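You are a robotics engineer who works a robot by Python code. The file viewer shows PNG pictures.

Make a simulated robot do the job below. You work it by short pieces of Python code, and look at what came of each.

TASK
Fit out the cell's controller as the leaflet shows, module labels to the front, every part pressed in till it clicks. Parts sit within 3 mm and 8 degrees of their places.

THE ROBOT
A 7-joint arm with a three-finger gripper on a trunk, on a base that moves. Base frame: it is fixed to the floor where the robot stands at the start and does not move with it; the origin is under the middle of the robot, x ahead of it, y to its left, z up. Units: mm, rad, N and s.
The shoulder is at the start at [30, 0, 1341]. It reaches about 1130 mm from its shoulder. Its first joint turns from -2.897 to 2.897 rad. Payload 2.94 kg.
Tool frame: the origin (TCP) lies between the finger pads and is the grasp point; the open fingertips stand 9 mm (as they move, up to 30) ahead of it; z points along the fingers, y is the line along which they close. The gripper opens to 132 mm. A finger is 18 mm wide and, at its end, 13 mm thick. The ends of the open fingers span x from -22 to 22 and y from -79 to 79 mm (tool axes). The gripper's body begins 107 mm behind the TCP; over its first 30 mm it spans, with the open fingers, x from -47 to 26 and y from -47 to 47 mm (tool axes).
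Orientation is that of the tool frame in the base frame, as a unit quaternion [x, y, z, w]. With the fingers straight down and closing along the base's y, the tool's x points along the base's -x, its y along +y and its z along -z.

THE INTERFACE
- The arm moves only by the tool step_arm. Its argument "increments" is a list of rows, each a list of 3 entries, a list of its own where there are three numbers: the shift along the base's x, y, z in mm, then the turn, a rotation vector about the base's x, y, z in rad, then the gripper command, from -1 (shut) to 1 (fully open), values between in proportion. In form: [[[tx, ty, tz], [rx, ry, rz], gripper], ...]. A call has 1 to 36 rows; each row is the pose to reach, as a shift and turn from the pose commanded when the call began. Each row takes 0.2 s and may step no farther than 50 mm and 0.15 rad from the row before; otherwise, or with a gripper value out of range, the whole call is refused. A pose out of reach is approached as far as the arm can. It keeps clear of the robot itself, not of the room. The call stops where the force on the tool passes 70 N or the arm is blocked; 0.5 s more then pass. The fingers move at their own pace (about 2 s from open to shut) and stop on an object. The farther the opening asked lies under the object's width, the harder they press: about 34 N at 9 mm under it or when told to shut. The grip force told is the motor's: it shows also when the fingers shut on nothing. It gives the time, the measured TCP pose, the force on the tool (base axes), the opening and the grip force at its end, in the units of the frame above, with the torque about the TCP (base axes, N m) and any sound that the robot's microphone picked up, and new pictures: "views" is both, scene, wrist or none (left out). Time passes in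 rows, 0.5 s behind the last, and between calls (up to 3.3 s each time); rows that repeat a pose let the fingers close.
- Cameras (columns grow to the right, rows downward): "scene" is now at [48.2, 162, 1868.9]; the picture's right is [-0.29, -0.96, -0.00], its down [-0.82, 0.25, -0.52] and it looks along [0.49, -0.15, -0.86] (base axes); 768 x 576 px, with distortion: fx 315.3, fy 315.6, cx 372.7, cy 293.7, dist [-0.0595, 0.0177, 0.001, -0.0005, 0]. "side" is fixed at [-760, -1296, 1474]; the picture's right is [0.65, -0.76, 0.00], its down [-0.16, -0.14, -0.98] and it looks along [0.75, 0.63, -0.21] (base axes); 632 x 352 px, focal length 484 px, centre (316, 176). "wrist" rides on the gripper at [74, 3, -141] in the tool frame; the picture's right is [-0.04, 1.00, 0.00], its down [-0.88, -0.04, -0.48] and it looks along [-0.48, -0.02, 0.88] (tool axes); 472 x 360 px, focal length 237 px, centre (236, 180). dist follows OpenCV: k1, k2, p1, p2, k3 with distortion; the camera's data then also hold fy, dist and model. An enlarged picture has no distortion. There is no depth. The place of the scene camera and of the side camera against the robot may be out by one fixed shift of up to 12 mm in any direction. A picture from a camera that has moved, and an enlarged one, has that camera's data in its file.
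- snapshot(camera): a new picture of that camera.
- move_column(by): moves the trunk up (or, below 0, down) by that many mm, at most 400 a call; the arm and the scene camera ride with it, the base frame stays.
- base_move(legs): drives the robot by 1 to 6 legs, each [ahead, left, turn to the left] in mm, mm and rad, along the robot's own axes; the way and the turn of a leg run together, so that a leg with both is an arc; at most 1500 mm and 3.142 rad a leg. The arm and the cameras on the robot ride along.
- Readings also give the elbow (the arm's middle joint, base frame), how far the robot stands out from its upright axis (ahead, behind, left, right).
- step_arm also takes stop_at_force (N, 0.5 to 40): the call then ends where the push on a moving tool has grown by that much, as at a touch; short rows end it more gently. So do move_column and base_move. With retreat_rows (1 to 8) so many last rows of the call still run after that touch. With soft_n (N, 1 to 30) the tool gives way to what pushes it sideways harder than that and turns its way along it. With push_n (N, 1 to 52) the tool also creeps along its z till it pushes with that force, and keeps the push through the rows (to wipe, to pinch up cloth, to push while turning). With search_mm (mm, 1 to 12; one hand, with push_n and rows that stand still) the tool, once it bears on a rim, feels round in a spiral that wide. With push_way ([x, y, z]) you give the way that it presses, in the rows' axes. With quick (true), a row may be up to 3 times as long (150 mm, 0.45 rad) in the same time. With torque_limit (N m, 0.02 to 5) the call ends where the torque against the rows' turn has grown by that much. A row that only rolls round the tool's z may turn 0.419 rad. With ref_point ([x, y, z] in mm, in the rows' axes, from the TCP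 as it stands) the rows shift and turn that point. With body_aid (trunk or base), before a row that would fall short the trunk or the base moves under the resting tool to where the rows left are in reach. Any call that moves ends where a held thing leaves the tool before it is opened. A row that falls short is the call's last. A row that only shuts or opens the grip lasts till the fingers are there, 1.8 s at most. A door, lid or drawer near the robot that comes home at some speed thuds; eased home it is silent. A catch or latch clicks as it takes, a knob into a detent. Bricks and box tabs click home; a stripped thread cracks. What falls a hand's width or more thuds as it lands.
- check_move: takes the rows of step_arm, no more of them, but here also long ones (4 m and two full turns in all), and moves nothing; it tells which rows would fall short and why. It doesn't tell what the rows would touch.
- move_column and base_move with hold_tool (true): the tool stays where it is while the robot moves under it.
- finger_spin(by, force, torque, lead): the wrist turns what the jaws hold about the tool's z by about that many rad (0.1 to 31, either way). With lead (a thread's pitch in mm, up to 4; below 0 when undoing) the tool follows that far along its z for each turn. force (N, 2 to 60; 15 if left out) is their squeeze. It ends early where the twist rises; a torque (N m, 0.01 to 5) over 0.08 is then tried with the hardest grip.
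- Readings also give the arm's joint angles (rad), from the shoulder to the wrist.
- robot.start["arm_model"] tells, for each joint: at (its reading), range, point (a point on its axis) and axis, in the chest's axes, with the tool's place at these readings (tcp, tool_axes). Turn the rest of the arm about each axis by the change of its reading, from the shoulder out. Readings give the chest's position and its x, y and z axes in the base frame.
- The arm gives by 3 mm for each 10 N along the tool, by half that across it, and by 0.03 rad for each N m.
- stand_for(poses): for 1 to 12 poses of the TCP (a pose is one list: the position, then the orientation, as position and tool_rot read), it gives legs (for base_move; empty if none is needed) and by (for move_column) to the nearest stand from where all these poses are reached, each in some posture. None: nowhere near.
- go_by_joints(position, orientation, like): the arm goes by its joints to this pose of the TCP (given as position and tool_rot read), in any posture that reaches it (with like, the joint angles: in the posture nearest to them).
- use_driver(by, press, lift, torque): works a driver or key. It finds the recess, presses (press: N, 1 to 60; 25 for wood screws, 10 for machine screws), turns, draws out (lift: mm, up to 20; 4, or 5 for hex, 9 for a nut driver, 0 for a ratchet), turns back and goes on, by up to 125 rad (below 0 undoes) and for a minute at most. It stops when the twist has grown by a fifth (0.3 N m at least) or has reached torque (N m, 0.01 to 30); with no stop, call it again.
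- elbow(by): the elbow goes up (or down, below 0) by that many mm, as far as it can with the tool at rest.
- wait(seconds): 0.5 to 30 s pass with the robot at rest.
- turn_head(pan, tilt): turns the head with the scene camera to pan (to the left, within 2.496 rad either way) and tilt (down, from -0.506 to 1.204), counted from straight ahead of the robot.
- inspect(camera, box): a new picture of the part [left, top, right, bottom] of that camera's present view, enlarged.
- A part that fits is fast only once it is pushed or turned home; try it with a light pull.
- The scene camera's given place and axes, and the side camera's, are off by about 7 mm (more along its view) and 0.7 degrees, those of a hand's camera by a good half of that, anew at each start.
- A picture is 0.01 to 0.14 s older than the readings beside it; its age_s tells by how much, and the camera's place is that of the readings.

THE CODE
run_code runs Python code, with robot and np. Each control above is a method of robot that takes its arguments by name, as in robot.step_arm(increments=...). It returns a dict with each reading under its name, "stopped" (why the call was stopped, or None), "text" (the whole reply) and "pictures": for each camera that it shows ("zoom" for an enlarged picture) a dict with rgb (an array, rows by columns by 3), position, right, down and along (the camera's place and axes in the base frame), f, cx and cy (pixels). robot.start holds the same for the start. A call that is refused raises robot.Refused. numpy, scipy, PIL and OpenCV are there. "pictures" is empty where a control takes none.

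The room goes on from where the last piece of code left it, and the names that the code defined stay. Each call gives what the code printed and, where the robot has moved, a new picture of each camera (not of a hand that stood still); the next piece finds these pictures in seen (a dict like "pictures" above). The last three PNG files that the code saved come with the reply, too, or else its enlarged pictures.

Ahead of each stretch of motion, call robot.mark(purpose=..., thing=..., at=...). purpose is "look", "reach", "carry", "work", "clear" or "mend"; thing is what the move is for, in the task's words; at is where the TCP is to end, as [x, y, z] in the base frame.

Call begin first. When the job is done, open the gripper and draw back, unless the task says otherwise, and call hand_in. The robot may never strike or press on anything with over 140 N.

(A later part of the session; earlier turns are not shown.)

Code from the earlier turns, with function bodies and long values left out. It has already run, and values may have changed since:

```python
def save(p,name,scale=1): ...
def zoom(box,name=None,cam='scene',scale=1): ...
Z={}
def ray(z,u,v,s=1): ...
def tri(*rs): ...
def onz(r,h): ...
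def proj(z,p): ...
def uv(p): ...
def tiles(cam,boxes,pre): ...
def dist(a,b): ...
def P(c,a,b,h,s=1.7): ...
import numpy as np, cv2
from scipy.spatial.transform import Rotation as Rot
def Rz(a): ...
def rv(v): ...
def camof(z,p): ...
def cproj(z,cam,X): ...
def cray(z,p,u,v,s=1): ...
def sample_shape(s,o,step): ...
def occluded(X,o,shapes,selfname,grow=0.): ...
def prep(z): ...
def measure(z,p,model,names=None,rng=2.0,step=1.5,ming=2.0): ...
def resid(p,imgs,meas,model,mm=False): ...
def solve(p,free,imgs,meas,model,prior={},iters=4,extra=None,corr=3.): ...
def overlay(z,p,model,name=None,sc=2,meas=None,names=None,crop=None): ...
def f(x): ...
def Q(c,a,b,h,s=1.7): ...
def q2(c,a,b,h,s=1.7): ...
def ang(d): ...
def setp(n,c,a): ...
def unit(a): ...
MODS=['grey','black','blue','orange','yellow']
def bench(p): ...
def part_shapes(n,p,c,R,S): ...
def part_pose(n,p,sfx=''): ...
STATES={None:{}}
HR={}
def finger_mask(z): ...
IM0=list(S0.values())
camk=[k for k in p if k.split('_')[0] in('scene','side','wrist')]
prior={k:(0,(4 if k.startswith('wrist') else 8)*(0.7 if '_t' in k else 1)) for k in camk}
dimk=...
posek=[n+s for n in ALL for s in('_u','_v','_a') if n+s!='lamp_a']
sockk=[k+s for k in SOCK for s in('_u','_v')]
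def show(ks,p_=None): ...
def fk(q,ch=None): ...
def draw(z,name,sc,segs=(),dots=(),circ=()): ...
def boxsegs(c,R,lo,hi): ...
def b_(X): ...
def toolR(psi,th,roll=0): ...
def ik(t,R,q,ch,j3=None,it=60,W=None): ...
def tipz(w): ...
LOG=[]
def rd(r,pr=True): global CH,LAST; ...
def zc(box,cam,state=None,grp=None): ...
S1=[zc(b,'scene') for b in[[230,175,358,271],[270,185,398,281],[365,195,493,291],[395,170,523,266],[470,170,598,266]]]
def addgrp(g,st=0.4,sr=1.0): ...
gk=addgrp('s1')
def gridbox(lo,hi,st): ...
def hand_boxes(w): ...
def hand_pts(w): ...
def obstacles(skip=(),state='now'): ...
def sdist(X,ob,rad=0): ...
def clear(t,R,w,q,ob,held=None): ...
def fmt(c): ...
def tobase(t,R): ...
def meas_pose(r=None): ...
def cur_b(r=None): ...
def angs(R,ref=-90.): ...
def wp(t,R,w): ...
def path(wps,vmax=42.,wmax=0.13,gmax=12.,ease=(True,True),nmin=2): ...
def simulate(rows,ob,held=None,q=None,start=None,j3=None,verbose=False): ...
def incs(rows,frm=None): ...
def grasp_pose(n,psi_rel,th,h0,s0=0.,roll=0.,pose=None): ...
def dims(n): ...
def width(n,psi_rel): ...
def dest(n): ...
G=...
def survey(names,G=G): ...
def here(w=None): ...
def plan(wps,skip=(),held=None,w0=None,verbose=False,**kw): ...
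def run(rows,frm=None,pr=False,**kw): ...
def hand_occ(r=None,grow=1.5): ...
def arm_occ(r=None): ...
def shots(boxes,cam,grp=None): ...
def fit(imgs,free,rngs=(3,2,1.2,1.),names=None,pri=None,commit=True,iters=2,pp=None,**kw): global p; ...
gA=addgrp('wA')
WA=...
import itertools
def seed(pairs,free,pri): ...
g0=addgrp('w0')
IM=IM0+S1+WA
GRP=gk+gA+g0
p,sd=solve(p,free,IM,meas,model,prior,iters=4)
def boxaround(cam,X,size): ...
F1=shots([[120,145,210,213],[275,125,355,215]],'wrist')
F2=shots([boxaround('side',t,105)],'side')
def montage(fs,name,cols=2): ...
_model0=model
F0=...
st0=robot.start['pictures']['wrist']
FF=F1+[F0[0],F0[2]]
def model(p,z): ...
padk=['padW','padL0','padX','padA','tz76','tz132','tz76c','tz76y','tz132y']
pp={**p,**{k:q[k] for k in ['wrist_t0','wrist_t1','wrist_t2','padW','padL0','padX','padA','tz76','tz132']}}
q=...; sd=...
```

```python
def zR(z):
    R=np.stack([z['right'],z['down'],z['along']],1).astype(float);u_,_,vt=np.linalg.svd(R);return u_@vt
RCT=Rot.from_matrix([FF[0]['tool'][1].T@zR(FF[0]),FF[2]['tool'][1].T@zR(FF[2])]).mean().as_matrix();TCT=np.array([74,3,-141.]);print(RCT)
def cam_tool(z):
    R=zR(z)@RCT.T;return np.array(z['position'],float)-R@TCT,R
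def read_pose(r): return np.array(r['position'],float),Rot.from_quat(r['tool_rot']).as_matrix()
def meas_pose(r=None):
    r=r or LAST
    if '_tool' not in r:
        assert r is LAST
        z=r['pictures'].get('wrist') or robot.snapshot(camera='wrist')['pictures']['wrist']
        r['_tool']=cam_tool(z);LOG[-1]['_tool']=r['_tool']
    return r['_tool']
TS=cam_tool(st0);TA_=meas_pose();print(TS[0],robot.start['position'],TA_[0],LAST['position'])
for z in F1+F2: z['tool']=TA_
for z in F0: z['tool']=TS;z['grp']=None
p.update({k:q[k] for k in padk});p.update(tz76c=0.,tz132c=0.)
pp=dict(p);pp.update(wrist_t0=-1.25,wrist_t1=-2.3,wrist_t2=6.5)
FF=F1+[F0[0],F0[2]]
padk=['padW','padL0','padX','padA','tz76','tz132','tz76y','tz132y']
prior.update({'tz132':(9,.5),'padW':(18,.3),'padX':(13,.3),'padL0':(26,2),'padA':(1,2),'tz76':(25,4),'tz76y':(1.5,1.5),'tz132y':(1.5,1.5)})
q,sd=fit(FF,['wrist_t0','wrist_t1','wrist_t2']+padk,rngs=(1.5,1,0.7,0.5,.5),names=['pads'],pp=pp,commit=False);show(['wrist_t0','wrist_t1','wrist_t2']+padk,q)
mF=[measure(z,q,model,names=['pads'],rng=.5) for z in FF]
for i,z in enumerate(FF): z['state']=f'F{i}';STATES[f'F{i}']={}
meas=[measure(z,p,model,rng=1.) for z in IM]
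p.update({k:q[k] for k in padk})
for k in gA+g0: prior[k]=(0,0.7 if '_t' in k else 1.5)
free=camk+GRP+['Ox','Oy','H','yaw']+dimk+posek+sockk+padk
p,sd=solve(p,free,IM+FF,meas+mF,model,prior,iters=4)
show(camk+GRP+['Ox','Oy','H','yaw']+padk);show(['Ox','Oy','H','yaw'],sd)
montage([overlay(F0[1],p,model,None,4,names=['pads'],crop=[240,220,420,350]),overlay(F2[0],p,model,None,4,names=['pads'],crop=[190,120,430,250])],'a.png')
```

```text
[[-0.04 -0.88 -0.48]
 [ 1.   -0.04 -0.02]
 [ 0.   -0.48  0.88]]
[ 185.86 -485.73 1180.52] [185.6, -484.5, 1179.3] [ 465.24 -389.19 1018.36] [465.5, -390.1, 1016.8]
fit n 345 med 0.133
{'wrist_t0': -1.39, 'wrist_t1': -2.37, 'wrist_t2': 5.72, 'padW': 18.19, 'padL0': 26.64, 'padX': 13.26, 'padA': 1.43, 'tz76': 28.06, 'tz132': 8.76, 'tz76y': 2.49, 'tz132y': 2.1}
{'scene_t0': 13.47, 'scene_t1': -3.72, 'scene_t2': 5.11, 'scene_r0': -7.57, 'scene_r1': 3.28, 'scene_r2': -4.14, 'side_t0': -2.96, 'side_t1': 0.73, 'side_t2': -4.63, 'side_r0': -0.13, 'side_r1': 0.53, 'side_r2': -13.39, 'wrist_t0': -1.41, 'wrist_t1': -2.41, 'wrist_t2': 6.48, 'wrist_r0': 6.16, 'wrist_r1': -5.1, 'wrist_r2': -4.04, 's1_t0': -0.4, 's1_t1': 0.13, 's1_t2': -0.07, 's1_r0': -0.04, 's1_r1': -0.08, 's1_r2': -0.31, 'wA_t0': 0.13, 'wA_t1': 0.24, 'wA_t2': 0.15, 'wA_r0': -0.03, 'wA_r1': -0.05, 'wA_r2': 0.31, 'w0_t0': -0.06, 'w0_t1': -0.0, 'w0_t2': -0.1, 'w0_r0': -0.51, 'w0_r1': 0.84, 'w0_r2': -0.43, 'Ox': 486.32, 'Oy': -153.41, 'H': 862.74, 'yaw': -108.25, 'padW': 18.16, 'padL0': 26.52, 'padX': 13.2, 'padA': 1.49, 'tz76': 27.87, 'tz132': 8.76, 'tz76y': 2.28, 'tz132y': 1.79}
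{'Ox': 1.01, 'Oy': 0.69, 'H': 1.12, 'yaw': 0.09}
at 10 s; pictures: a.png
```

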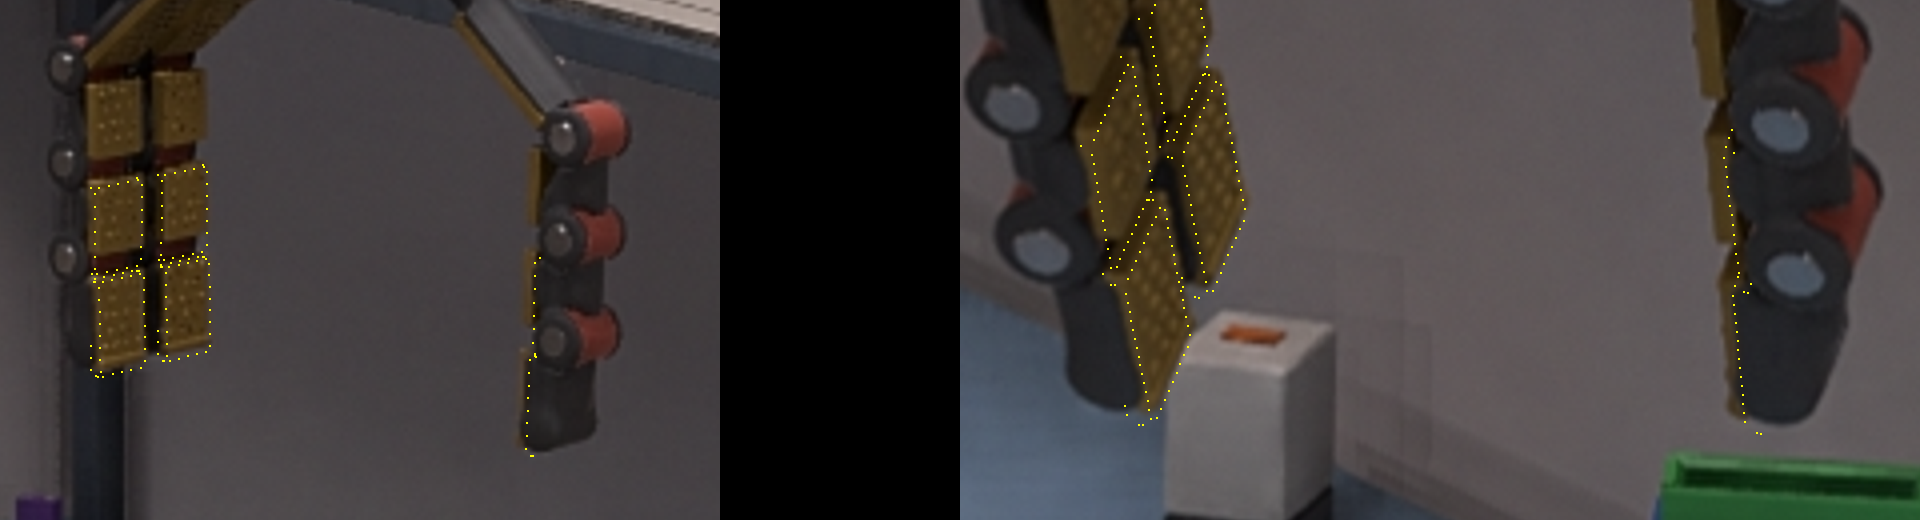

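```python
FS=[F0[1],F2[0]]
for i,z in enumerate(FS): z['state']=f'FS{i}';STATES[f'FS{i}']={};z['wt']=2.
prior.update({'padW':(18,.1),'padX':(13,.1)})
for rng in(2.5,1.5,1.):
    mS=[measure(z,p,model,names=['pads'],rng=rng) for z in FS];mF=[measure(z,p,model,names=['pads'],rng=.5) for z in FF]
    p,sd=solve(p,free,IM+FF+FS,meas+mF+mS,model,prior,iters=2)
show(camk+GRP+['Ox','Oy','H','yaw']+padk);show(['Ox','Oy','H','yaw','tz76','wrist_t2'],sd)
montage([overlay(F0[1],p,model,None,4,names=['pads'],crop=[240,220,420,350]),overlay(F2[0],p,model,None,4,names=['pads'],crop=[190,120,430,250])],'a.png')
```

```text
{'scene_t0': 13.71, 'scene_t1': -2.9, 'scene_t2': 6.62, 'scene_r0': -7.61, 'scene_r1': 2.46, 'scene_r2': -5.52, 'side_t0': -0.14, 'side_t1': 2.4, 'side_t2': -3.58, 'side_r0': -0.1, 'side_r1': -1.09, 'side_r2': -13.7, 'wrist_t0': -1.57, 'wrist_t1': -2.53, 'wrist_t2': 8.23, 'wrist_r0': 5.97, 'wrist_r1': -4.12, 'wrist_r2': -4.95, 's1_t0': -0.42, 's1_t1': 0.13, 's1_t2': -0.09, 's1_r0': -0.03, 's1_r1': -0.06, 's1_r2': -0.31, 'wA_t0': -0.26, 'wA_t1': 0.15, 'wA_t2': -0.54, 'wA_r0': 0.09, 'wA_r1': 0.26, 'wA_r2': 0.61, 'w0_t0': 0.21, 'w0_t1': -0.02, 'w0_t2': -0.3, 'w0_r0': -0.93, 'w0_r1': 1.04, 'w0_r2': -0.08, 'Ox': 486.82, 'Oy': -152.98, 'H': 860.89, 'yaw': -108.16, 'padW': 18.0, 'padL0': 25.93, 'padX': 12.98, 'padA': 1.78, 'tz76': 27.59, 'tz132': 8.71, 'tz76y': 1.82, 'tz132y': 1.05}
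{'Ox': 0.56, 'Oy': 0.47, 'H': 0.57, 'yaw': 0.05, 'tz76': 0.58, 'wrist_t2': 0.57}
at 10 s; pictures: a.png
```

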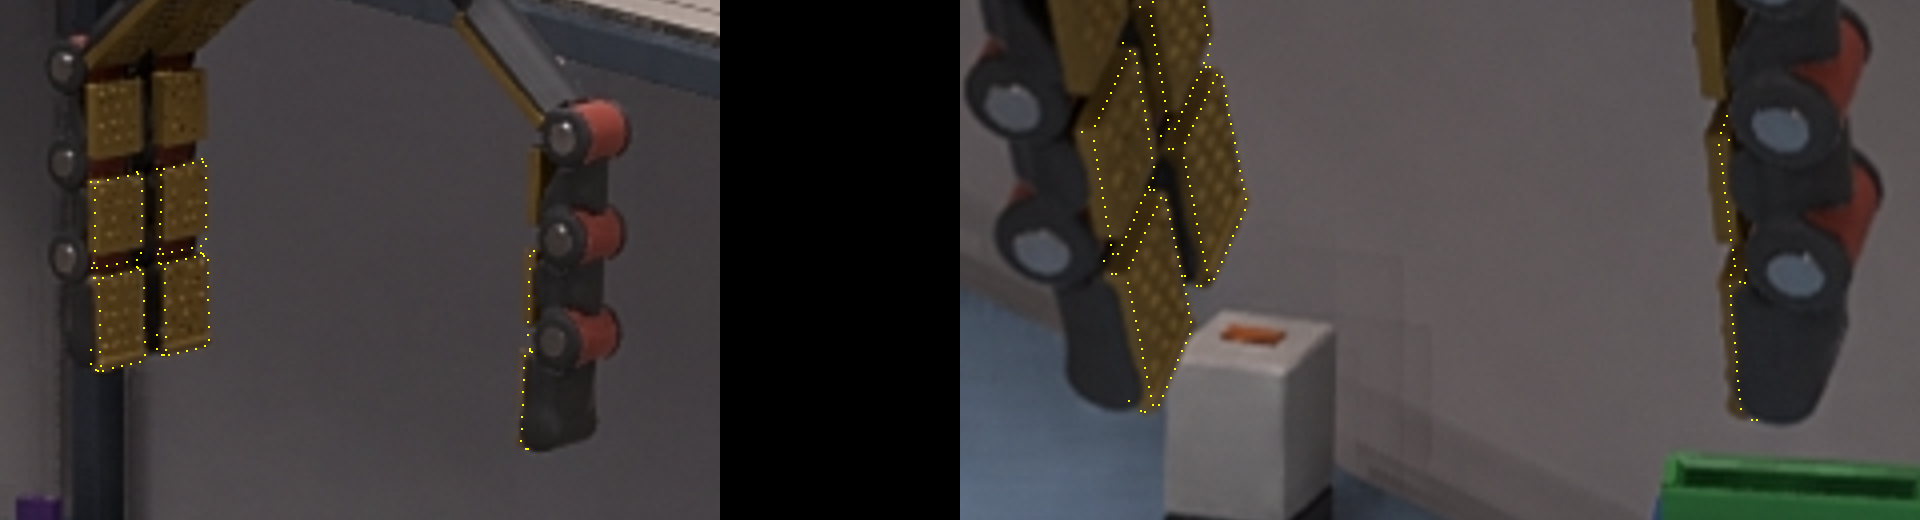

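```python
G['blue']=(-90,37,29,-5,-90)
t,R=grasp_pose('blue',*G['blue'][:4])
pre=wp(t-R[:,2]*45,R,70)
rows,worst=plan([pre])
print(fmt(simulate(path([pre,wp(t,R,70)]),obstacles())[0]))
assert min(v[0] for v in worst.values())>8
r=run(rows)
```

```text
6 rows tip:12(blue_h@5) fing:32(blue_h@5) body:34(shelf@2) wrist:2(shelf@5) arm:23(shelf@5) | q end [ 0.8   0.31  0.37  1.4   0.75  1.05 -1.75] max dq 0.07 minJ6 1.05
tip:7(blue@1) fing:7(blue@2) body:53(wall@2) wrist:4(shelf@0) arm:20(shelf@1)
Traceback (most recent call last):
  File "code27", line 6, in <module>
    assert min(v[0] for v in worst.values())>8
           ^^^^^^^^^^^^^^^^^^^^^^^^^^^^^^^^^^^
AssertionError
at 10 s; pictures: none, as the robot has not moved
```

```python
d=np.r_[unit(angs(R)[0]),0]
pre=wp(t+d*45+[0,0,10],R,70)
rows,worst=plan([wp(t+d*95+[0,-25,40],toolR(-44,34),72),pre])
print(fmt(simulate(path([pre,wp(t,R,70)]),obstacles())[0]))
assert min(v[0] for v in worst.values())>8
r=run(rows)
```

```text
7 rows tip:14(blue@6) fing:28(blue_h@6) body:56(shelf@0) cam:55(yellow_h@5) wrist:28(shelf@6) arm:40(shelf@6) | q end [ 0.83  0.32  0.4   1.42  0.76  1.03 -1.81] max dq 0.11 minJ6 1.03
tip:7(blue@2) fing:7(blue@2) body:53(wall@2) wrist:22(shelf@2) arm:23(shelf@2)
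stopped: None | t 12.8 | err [ 1.7  -3.78  1.15] rot [-0.2  -0.09 -0.09] | F [-0.09  0.6   0.3 ] M [-0.02 -0.01 -0.02] | w 70.5 0.1 | q [0.834, 0.314, 0.367, 1.457, 0.764, 1.026, -1.82]
    {"joints allow a turn about the tool's z of": [4.712, -1.222], '_tool': (array([ 580.63, -369.42,  924.93]), array([[-0.68, -0.54,  0.5 ],
       [-0.43,  0.84,  0.32],
       [-0.6 ,  0.  , -0.8 ]]))}
at 13 s; pictures: scene, wrist, side
```

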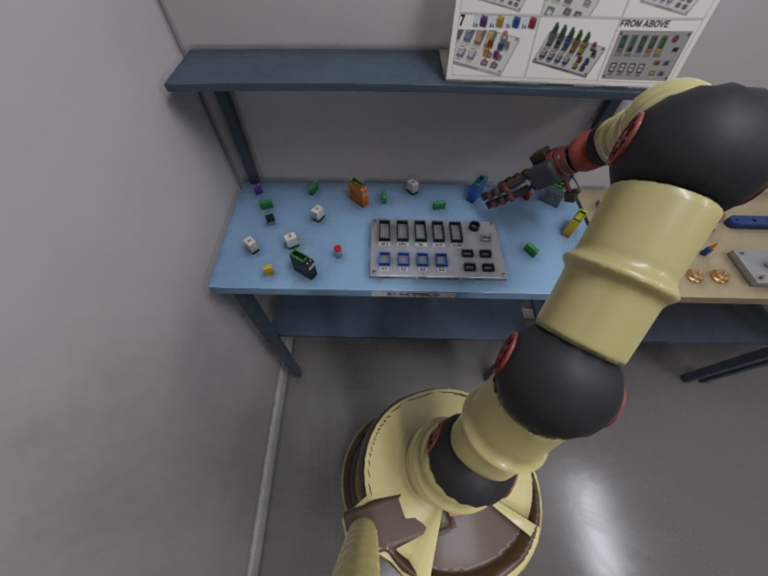

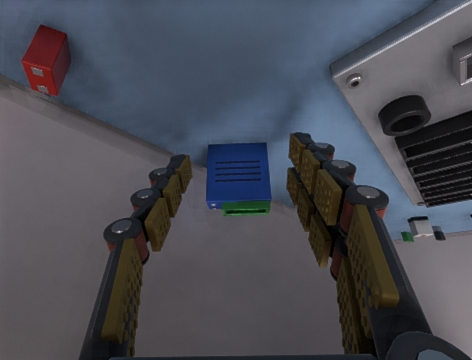

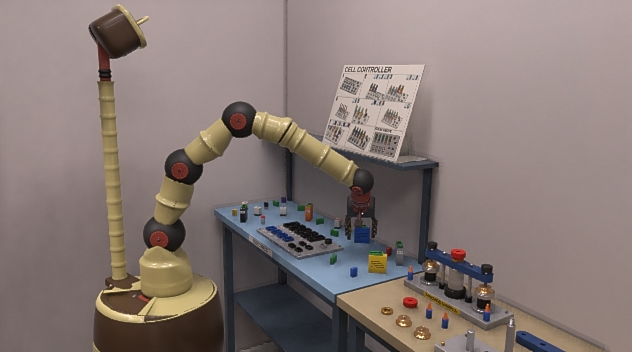

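```python
o,B=bench(p)
print('aim',pre[:3],'reading',b_(LAST['position']),'cam',cur_b()[0],'fk',b_(fk(np.array(LAST['joint angles']))[0]))
print('prev reading',b_(LOG[-2]['position']),'prev cam',b_(TA_[0]))
z=robot.snapshot(camera='wrist')['pictures']['wrist'];print('again',b_(cam_tool(z)[0]),z['age_s'])
gB=addgrp('wB',.7,1.5)
WB=shots([[185,130,295,220],[0,15,110,105],[320,20,472,150],[385,190,472,256]],'wrist','wB')
im1=overlay(WB[0],p,model,None,2);im2=overlay(WB[2],p,model,None,2)
q,sd=fit(WB,gB,rngs=(5,4,3,2,1.5,1.),pri={k:(0,5) for k in gB});show(gB)
montage([im1,im2,overlay(WB[0],p,model,None,2),overlay(WB[2],p,model,None,2)],'a.png')
```

```text
aim [174.74 160.37  62.89] reading [176.11 157.19  62.91] cam [176.43 156.59  64.04] fk [174.02 154.18  65.48]
prev reading [231.96  53.64 155.91] prev cam [231.17  53.11 157.47]
again [176.43 156.59  64.04] 0.024
fit n 1425 med 0.124
{'wB_t0': 0.51, 'wB_t1': 0.5, 'wB_t2': -0.45, 'wB_r0': -0.94, 'wB_r1': -1.99, 'wB_r2': -0.21}
at 13 s; pictures: a.png
```

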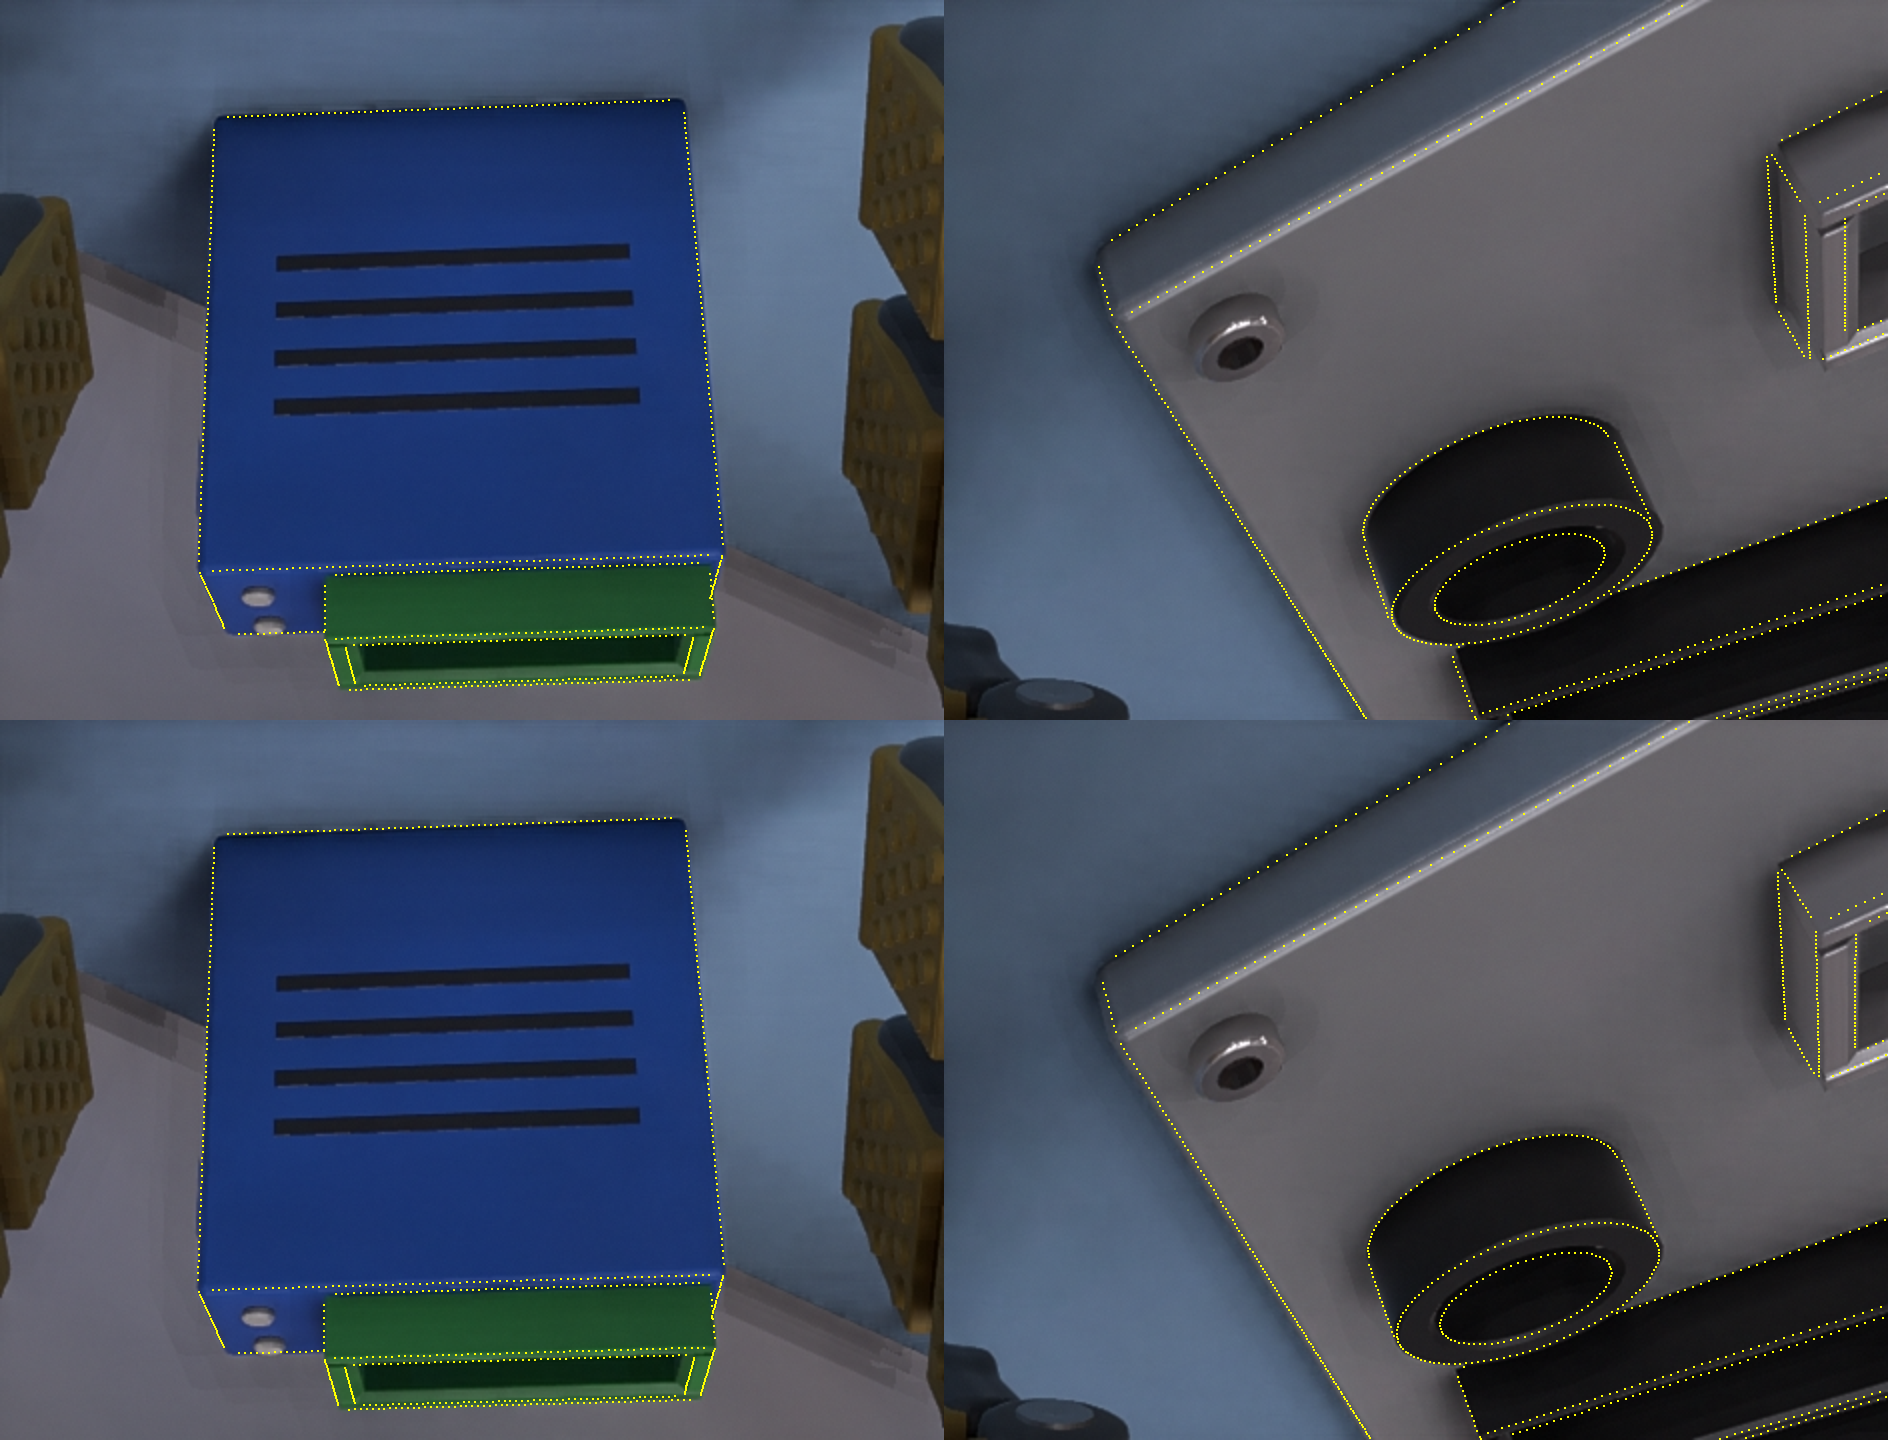

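```python
r=rd(robot.wait(seconds=0.5));print('reading',b_(LAST['position']),'cam',cur_b()[0],'aim',pre[:3])
```

```text
time_s: 13.3
position: [581.6, -369.7, 923.8]
tool_rot: [-0.265, 0.911, 0.088, 0.302]
wrist_force: [-0.6, -0.1, 0.2]
mean force: [-0.23, 0.05, -0.28]
moment: [0.0, 0.02, 0.01]
gripper_width: 70.5
grasp_force: 0.1
joint angles: [0.834, 0.314, 0.367, 1.456, 0.763, 1.028, -1.82]
elbow: [193.4, -181.7, 1328.7]
trunk travel left (down, up): [-29.0, 511.0]
robot x, y, heading: [1.2, -0.9, 0.005]
stands out: [628.0, 270.0, 271.0, 516.0]
chest position: [3.4, -1.9, 967.0]
chest axes: [[1.0, 0.0, -0.0037], [0.0, 1.0, 0.0023], [0.0037, -0.0023, 1.0]]
head pan, tilt: [-0.298, 1.025]
reading [176.39 157.6   62.91] cam [176.7  156.95  64.01] aim [174.74 160.37  62.89]
at 13 s; pictures: scene, wrist, side
```

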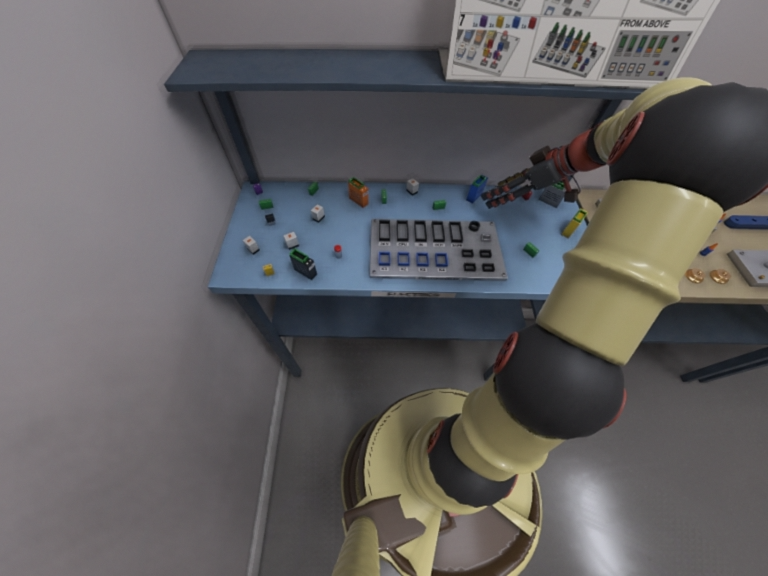

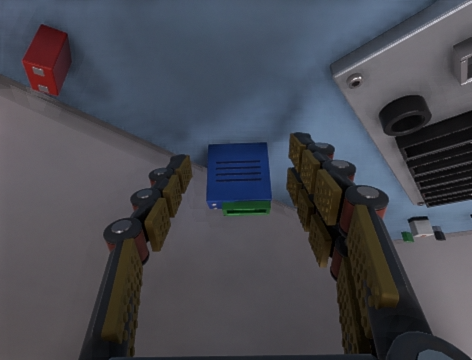

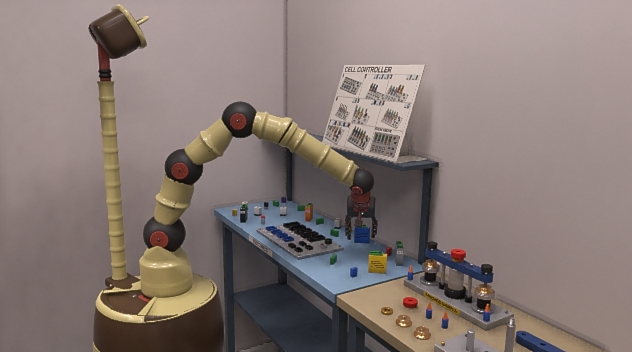

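```python
CMD=[tobase(np.array([175.49,160.32,62.28+1.2]),toolR(*pre[3:6]))]
ERR=[]
def run(rows,frm=None,pr=False,**kw):
    I=incs(rows,frm)
    r=rd(robot.step_arm(increments=I,**kw),False);t,R=cur_b();a=rows[-1];B=bench(p)[1]
    ex={k:v for k,v in r.items() if k not in robot.start and k not in('pictures','_tool',"joints allow a turn about the tool's z of")}
    c=(CMD[-1][0]+I[-1][0],rv(I[-1][1])@CMD[-1][1])
    if r['stopped'] or kw.get('push_n'): c=meas_pose()
    CMD.append(c);e=B.T@(meas_pose()[0]-c[0]);ERR.append((B.T@np.array(I[-1][0]),e,r['joint angles']))
    print('stopped:',r['stopped'],'| t',r['time_s'],'| err',t-a[:3],'rot',np.degrees(Rot.from_matrix(R@toolR(*a[3:6]).T).as_rotvec()),'vs cmd',e,'read-cam',B.T@(r['position']-meas_pose()[0]),'\n   F',B.T@r['wrist_force'],'M',B.T@r['moment'],'| w',r['gripper_width'],r['grasp_force'],'| q',r['joint angles'],ex or '')
    if pr: print(r['text'])
    return r
IM=IM0+S1+WA+WB;GRP=gk+gA+g0+gB
def globalfit(extra_imgs=(),it=2):
    global p,sd
    free=camk+GRP+['Ox','Oy','H','yaw']+dimk+posek+sockk+padk
    ms=[measure(z,p,model,rng=1.) for z in IM]
    p,sd=solve(p,free,IM+FF+FS,ms+mF+mS,model,prior,iters=it)
    show(camk[12:]+['Ox','Oy','H','yaw','tz76']);print({g:np.round([p[f'{g}_{a}{i}'] for a in 'tr' for i in range(3)],1).tolist() for g in sorted(set(k.split('_')[0] for k in GRP))})
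globalfit()
t,R=grasp_pose('blue',*G['blue'][:4])
rows,worst=plan([wp(t,R,70)],vmax=20)
r=run(rows)
```

```text
{'wrist_t0': -1.52, 'wrist_t1': -2.62, 'wrist_t2': 8.33, 'wrist_r0': 5.54, 'wrist_r1': -4.4, 'wrist_r2': -5.29, 'Ox': 486.68, 'Oy': -153.22, 'H': 860.97, 'yaw': -108.17, 'tz76': 27.6}
{'s1': [-0.4, 0.1, -0.0, -0.0, -0.1, -0.3], 'w0': [0.1, -0.1, -0.3, -0.6, 1.3, -0.3], 'wA': [-0.4, -0.0, -0.4, 0.3, 0.7, 0.6], 'wB': [0.3, 0.3, -0.3, -0.7, -1.1, -0.1]}
5 rows tip:7(blue@2) fing:7(blue@3) body:53(wall@4) cam:57(yellow_h@0) wrist:22(shelf@3) arm:23(shelf@4) | q end [ 0.76  0.36  0.36  1.42  0.78  0.98 -1.77] max dq 0.02 minJ6 0.98
stopped: None | t 14.7 | err [-1.53  1.05  0.54] rot [0.15 0.38 0.4 ] vs cmd [-0.32 -2.32  1.07] read-cam [0.58 0.68 1.1 ] 
   F [ 0.54  0.28 -0.7 ] M [ 0.02 -0.02  0.02] | w 70.5 0.1 | q [0.759, 0.353, 0.368, 1.421, 0.785, 0.99, -1.78]
at 15 s; pictures: scene, wrist, side
```

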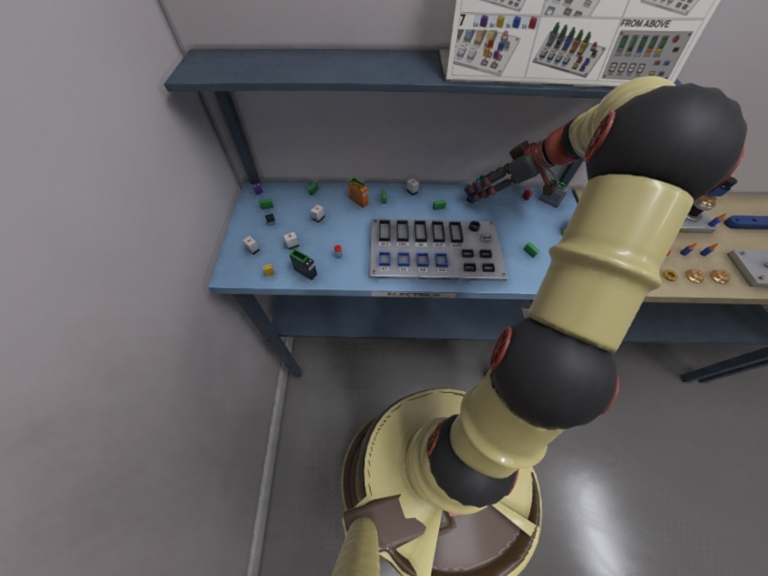

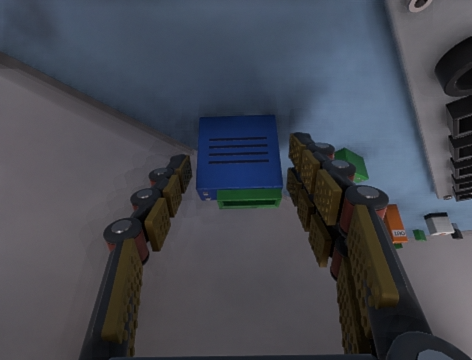

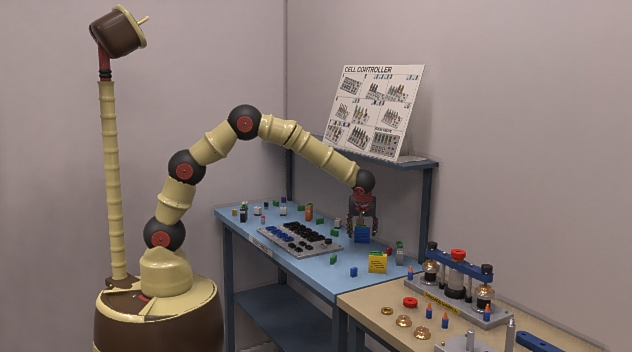

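```python
def wbox(Xs,margin=12,minw=79):
    z=robot.snapshot(camera='wrist')['pictures']['wrist'];z['cam']='wrist'
    x=cproj(z,camof(z,p),np.array(Xs));lo=x.min(0)-margin;hi=x.max(0)+margin;c=(lo+hi)/2
    w_=min(max(hi[0]-lo[0],(hi[1]-lo[1])*472/360,minw),472);h_=w_*360/472
    c[0]=np.clip(c[0],w_/2,472-w_/2);c[1]=np.clip(c[1],h_/2,360-h_/2)
    return [c[0]-w_/2,c[1]-h_/2,c[0]+w_/2,c[1]+h_/2]
def corners(obj):
    S=model(p,{'state':'now','tool':meas_pose()});o=[]
    for s in S.values():
        if s['obj']==obj: o+=[s['c']+s['R']@(np.array(sg)*s['h']) for sg in itertools.product((-1,1),repeat=3)]
    return np.array(o)
def hk(n): return [n+s for s in('_hx','_hy','_hz','_hrx','_hry','_hrz')]
def attach(n):
    t,R=meas_pose();c,Rp=part_pose(n,p,STATES['now'].get(n,''));HR[n]=R.T@Rp
    p.update(zip(hk(n),np.r_[R.T@(c-t),0,0,0]));STATES['now'][n]='_hand'
def held_T(n): return np.array([p[k] for k in hk(n)[:3]]),rv(np.radians([p[k] for k in hk(n)[3:]]))@HR[n]
def held_pts(n):
    c,R=held_T(n);L,W,Hh=dims(n)
    return c+gridbox(np.array([-L/2,-W/2,0.]),np.array([L/2,W/2,Hh+(7.5 if n in MODS else 0)]),4)@R.T
def held_b(n):
    t,R=cur_b();c,Rp=held_T(n);M=R@Rp
    return t+R@c,np.degrees(np.arctan2(M[1,0],M[0,0])),np.degrees(np.arcsin(M[:2,2]))
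def inhand(n,extra=(),rngs=(2.5,1.5,1.,.6),name='a.png'):
    zs=shots([wbox(corners(n))],'wrist')+list(extra)
    old=[p[k] for k in hk(n)]
    q,sd=fit(zs,hk(n),rngs=rngs,names=[n],pri={k:(p[k],3.) for k in hk(n)})
    print('in hand',np.array([p[k] for k in hk(n)]),'change',np.array([p[k] for k in hk(n)])-old,'sd',np.array([sd[k] for k in hk(n)]),'\n   bench',held_b(n))
    if name: overlay(zs[0],p,model,name,2,names=[n])
    return zs
def grip(w,rows=1,**kw):
    r=rd(robot.step_arm(increments=[[[0,0,0],[0,0,0],float(np.clip(w/66-1,-1,1))]]*rows,**kw),False);B=bench(p)[1]
    print('grip',r['stopped'],r['time_s'],'w',r['gripper_width'],r['grasp_force'],'F',B.T@r['wrist_force'],'M',B.T@r['moment'],{k:v for k,v in r.items() if 'sound' in k or 'hear' in k} or '');return r
attach('blue');zs=inhand('blue',name='b.png')
r=grip(44);print(r['text'])
zs=inhand('blue')
```

```text
fit n 331 med 0.052
in hand [23.98 -0.48 49.36  0.05 -0.33 -0.14] change [ 0.4  -0.13  0.14  0.05 -0.33 -0.14] sd [0.16 0.13 0.2  0.38 0.31 0.36] 
   bench (array([130.05, 196.98,  -0.35]), np.float64(50.80551773104553), array([ 0.18, -0.31]))
grip None 15.6 w 55.7 28.4 F [-0.09  0.6   1.2 ] M [-0.03 -0.02 -0.01] 
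time_s: 15.6
position: [624.7, -344.3, 915.8]
tool_rot: [-0.269, 0.908, 0.092, 0.307]
wrist_force: [0.6, -0.1, 1.2]
mean force: [0.28, 0.12, 0.15]
moment: [-0.01, 0.03, -0.01]
gripper_width: 55.7
grasp_force: 28.4
joint angles: [0.759, 0.353, 0.367, 1.421, 0.785, 0.99, -1.778]
elbow: [216.6, -176.3, 1318.0]
joints allow a turn about the tool's z of: [4.712, -1.222]
trunk travel left (down, up): [-29.0, 511.0]
robot x, y, heading: [1.2, -0.9, 0.005]
stands out: [668.0, 270.0, 271.0, 494.0]
chest position: [3.8, -1.9, 968.3]
chest axes: [[1.0, 0.0, -0.004], [0.0, 1.0, 0.0021], [0.004, -0.0021, 1.0]]
head pan, tilt: [-0.298, 1.025]
fit n 257 med 0.145
in hand [24.58 -0.24 49.5  -0.03  0.32 -0.25] change [ 0.6   0.23  0.15 -0.08  0.65 -0.11] sd [0.18 0.16 0.31 0.49 0.41 0.43] 
   bench (array([129.76, 196.66,  -0.54]), np.float64(50.94268043979944), array([-0.3 ,  0.14]))
at 16 s; pictures: scene, wrist, side, b.png, a.png
```

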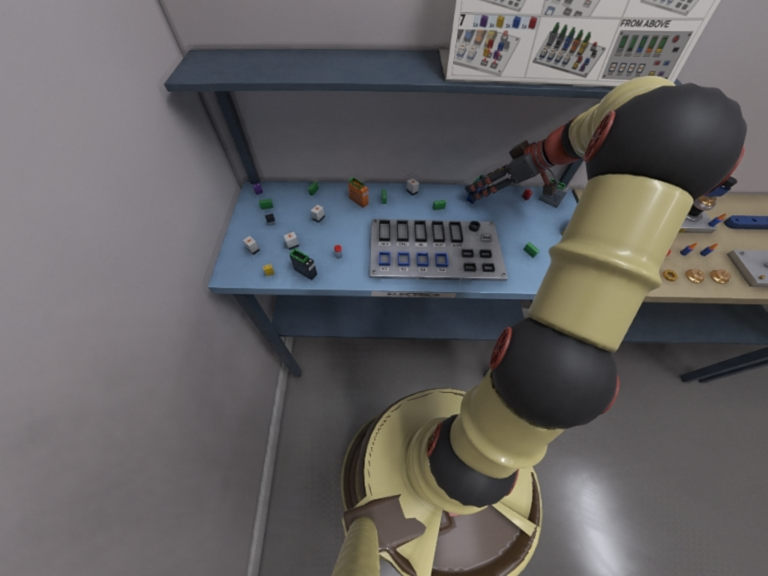

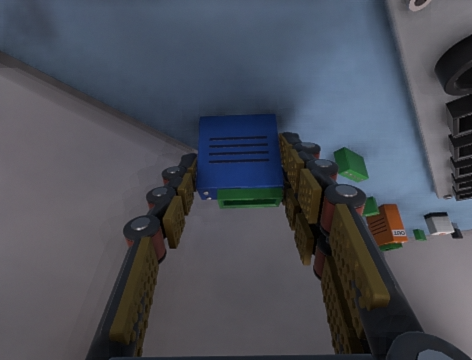

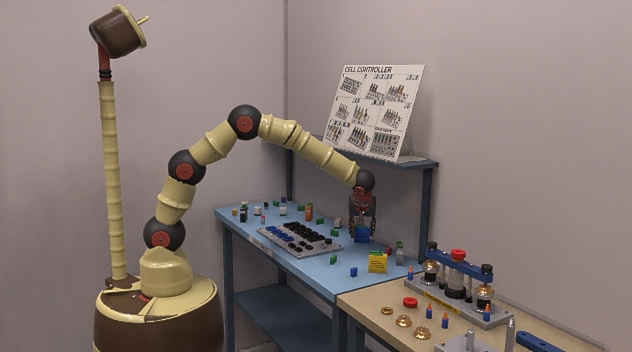

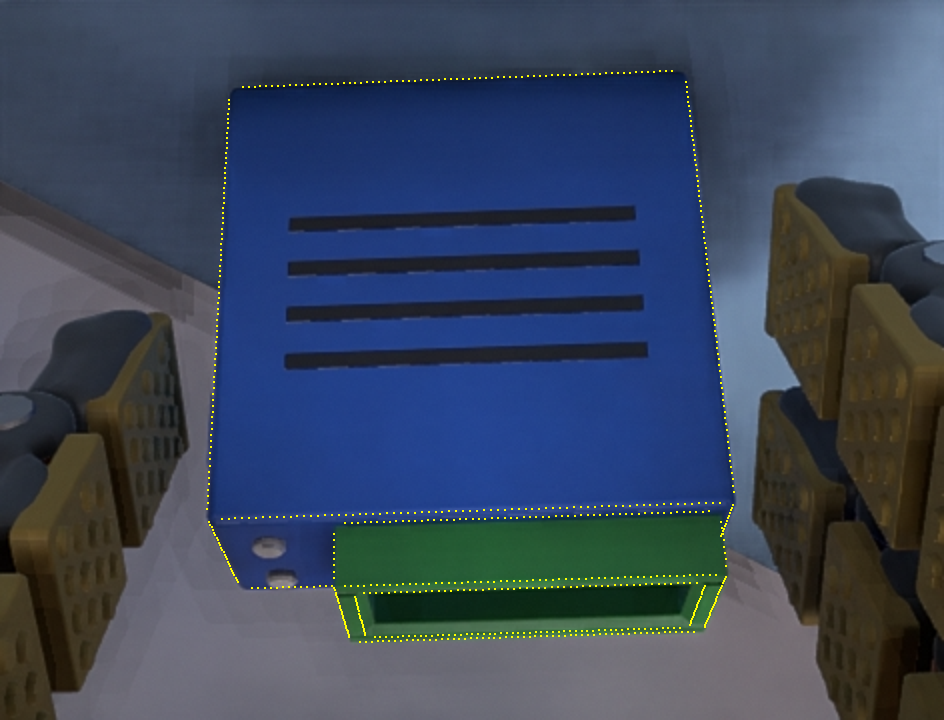

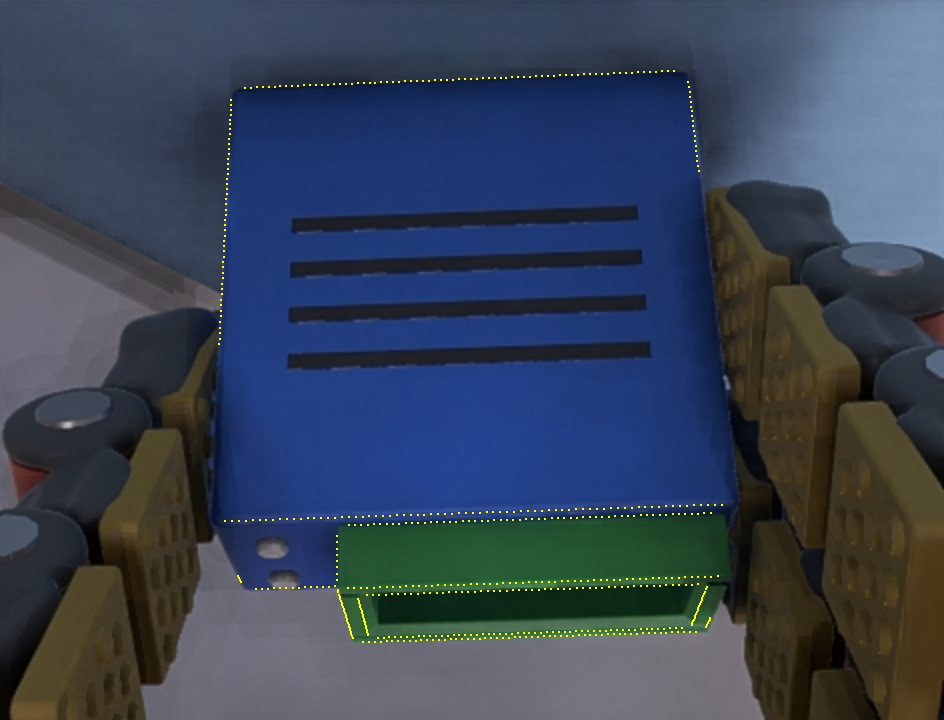

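```python
def tool_for(n,c,a,w):
    ch,Rh=held_T(n);R=Rz(np.radians(a))@Rh.T;return wp(np.array(c,float)-R@ch,R,w)
def shift(a,d=(0,0,0),psi=0,th=0,w=None):
    b=np.array(a,float);b[:3]+=d;b[3]+=psi;b[4]+=th
    if w is not None:b[6]=w
    return b
def plan(wps,skip=(),held=None,w0=None,wsim=None,verbose=False,**kw):
    a0=here(w0);W=[a0]+[np.array(x,float) for x in wps]
    for i in range(1,len(W)): W[i][3]=(W[i][3]+90+180)%360-180-90
    rows=path(W,**kw);rs=rows.copy();a1=a0.copy()
    if wsim: rs[:,6]=wsim;a1[6]=wsim
    worst,qs=simulate(rs,obstacles(skip),held,start=a1,verbose=verbose)
    print(len(rows),'rows',fmt(worst),'| q end',qs[-1],'max dq',np.abs(np.diff(np.vstack([LAST['joint angles'],qs]),axis=0)).max().round(2),'minJ6',qs[:,5].min().round(2))
    return rows,worst
def obstacles(skip=(),state='now',_o=obstacles):
    hid=[n for n,s in STATES[state].items() if s=='_hand']
    STATES['tmp']={**STATES[state],**{n:None for n in hid}}
    return _o(skip,'tmp')
n='blue';WG=42
c0,a0,_=held_b(n);D=dest(n)
W=[tool_for(n,c0+[8,-22,22],a0-3,WG),tool_for(n,[105,110,48],10,WG),tool_for(n,[10,55,52],-65,WG),tool_for(n,D+[0,0,30],-90,WG),tool_for(n,D+[0,0,16],-90,WG)]
rows,worst=plan(W,held=held_pts(n),w0=WG,wsim=56)
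```

```text
23 rows tip:18(wall@0) fing:22(wall@0) body:55(wall@0) wrist:18(shelf@1) arm:22(shelf@0) held:3(table@0) | q end [-0.06  0.22  0.33  1.63 -0.63  1.3   2.23] max dq 0.64 minJ6 0.22
at 16 s; pictures: none, as the robot has not moved
```

```python
W=[tool_for(n,c0+[8,-22,22],a0-3,WG),shift(tool_for(n,[105,90,62],15,WG),th=-12),shift(tool_for(n,[35,45,66],-45,WG),th=-10),tool_for(n,D+[0,0,30],-90,WG),tool_for(n,D+[0,0,16],-90,WG)]
rows,worst=plan(W,held=held_pts(n),w0=WG,wsim=56)
print(fmt(simulate([np.r_[x[:6],56] for x in rows[3:-2]],obstacles(),held_pts(n))[0]))
print(robot.check_move(increments=incs(rows))['text'])
```

```text
23 rows tip:18(wall@0) fing:22(wall@0) body:53(shelf@4) wrist:18(shelf@1) arm:23(shelf@0) held:3(table@0) | q end [-0.06  0.19  0.37  1.6  -0.63  1.3   2.22] max dq 0.29 minJ6 0.56
tip:42(ls@0) fing:58(ls@0) body:53(shelf@1) wrist:29(shelf@17) arm:58(shelf@17) held:27(m3@17)
every row is in reach
at 16 s; pictures: scene, wrist, side
```

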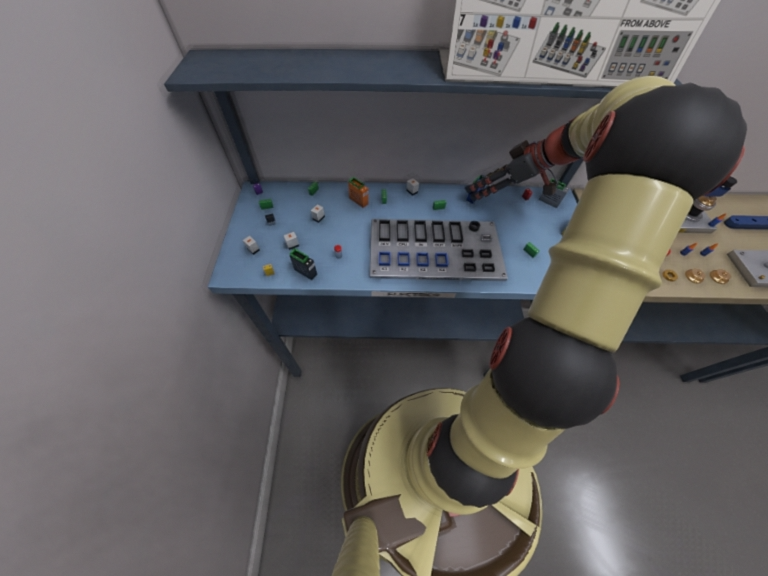

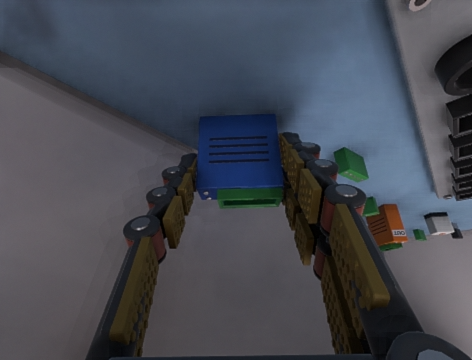

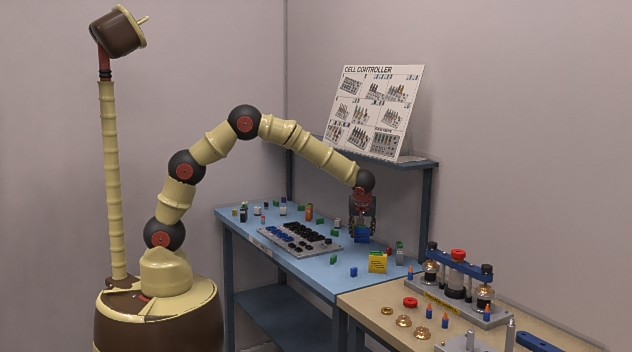

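```python
W[-1]=tool_for(n,D+[0,0,18],-90,WG)
rows,worst=plan(W,held=held_pts(n),w0=WG,wsim=56)
def mark(purpose,thing,a): robot.mark(purpose=purpose,thing=thing,at=[round(float(x),1) for x in tobase(np.array(a[:3]),np.eye(3))[0]])
mark('carry','blue IN module',W[-1])
r=run(rows)
NG=[0]
def newgrp(pre='w',st=.7,sr=1.5):
    NG[0]+=1;g=f'{pre}{NG[0]}x';return g,addgrp(g,st,sr)
g,gk_=newgrp()
WC=shots([wbox(np.vstack([corners('blue'),corners('m3')])),[0,0,236,180],[236,0,472,180],[120,0,350,130]],'wrist',g)
ims=[overlay(z,p,model,None,2) for z in WC[:2]]
montage(ims,'a.png')
```

```text
23 rows tip:18(wall@0) fing:22(wall@0) body:53(shelf@4) wrist:18(shelf@1) arm:23(shelf@0) held:3(table@0) | q end [-0.06  0.19  0.37  1.6  -0.63  1.31  2.22] max dq 0.29 minJ6 0.56
stopped: None | t 21.3 | err [ 1.76  1.14 -1.22] rot [-0.39  0.23 -0.24] vs cmd [ 1.02 -1.04  0.14] read-cam [0.4  0.14 0.75] 
   F [0.07 0.44 0.  ] M [0. 0. 0.] | w 55.7 33.8 | q [-0.054, 0.195, 0.363, 1.6, -0.627, 1.309, 2.208]
at 21 s; pictures: scene, wrist, side, a.png
```

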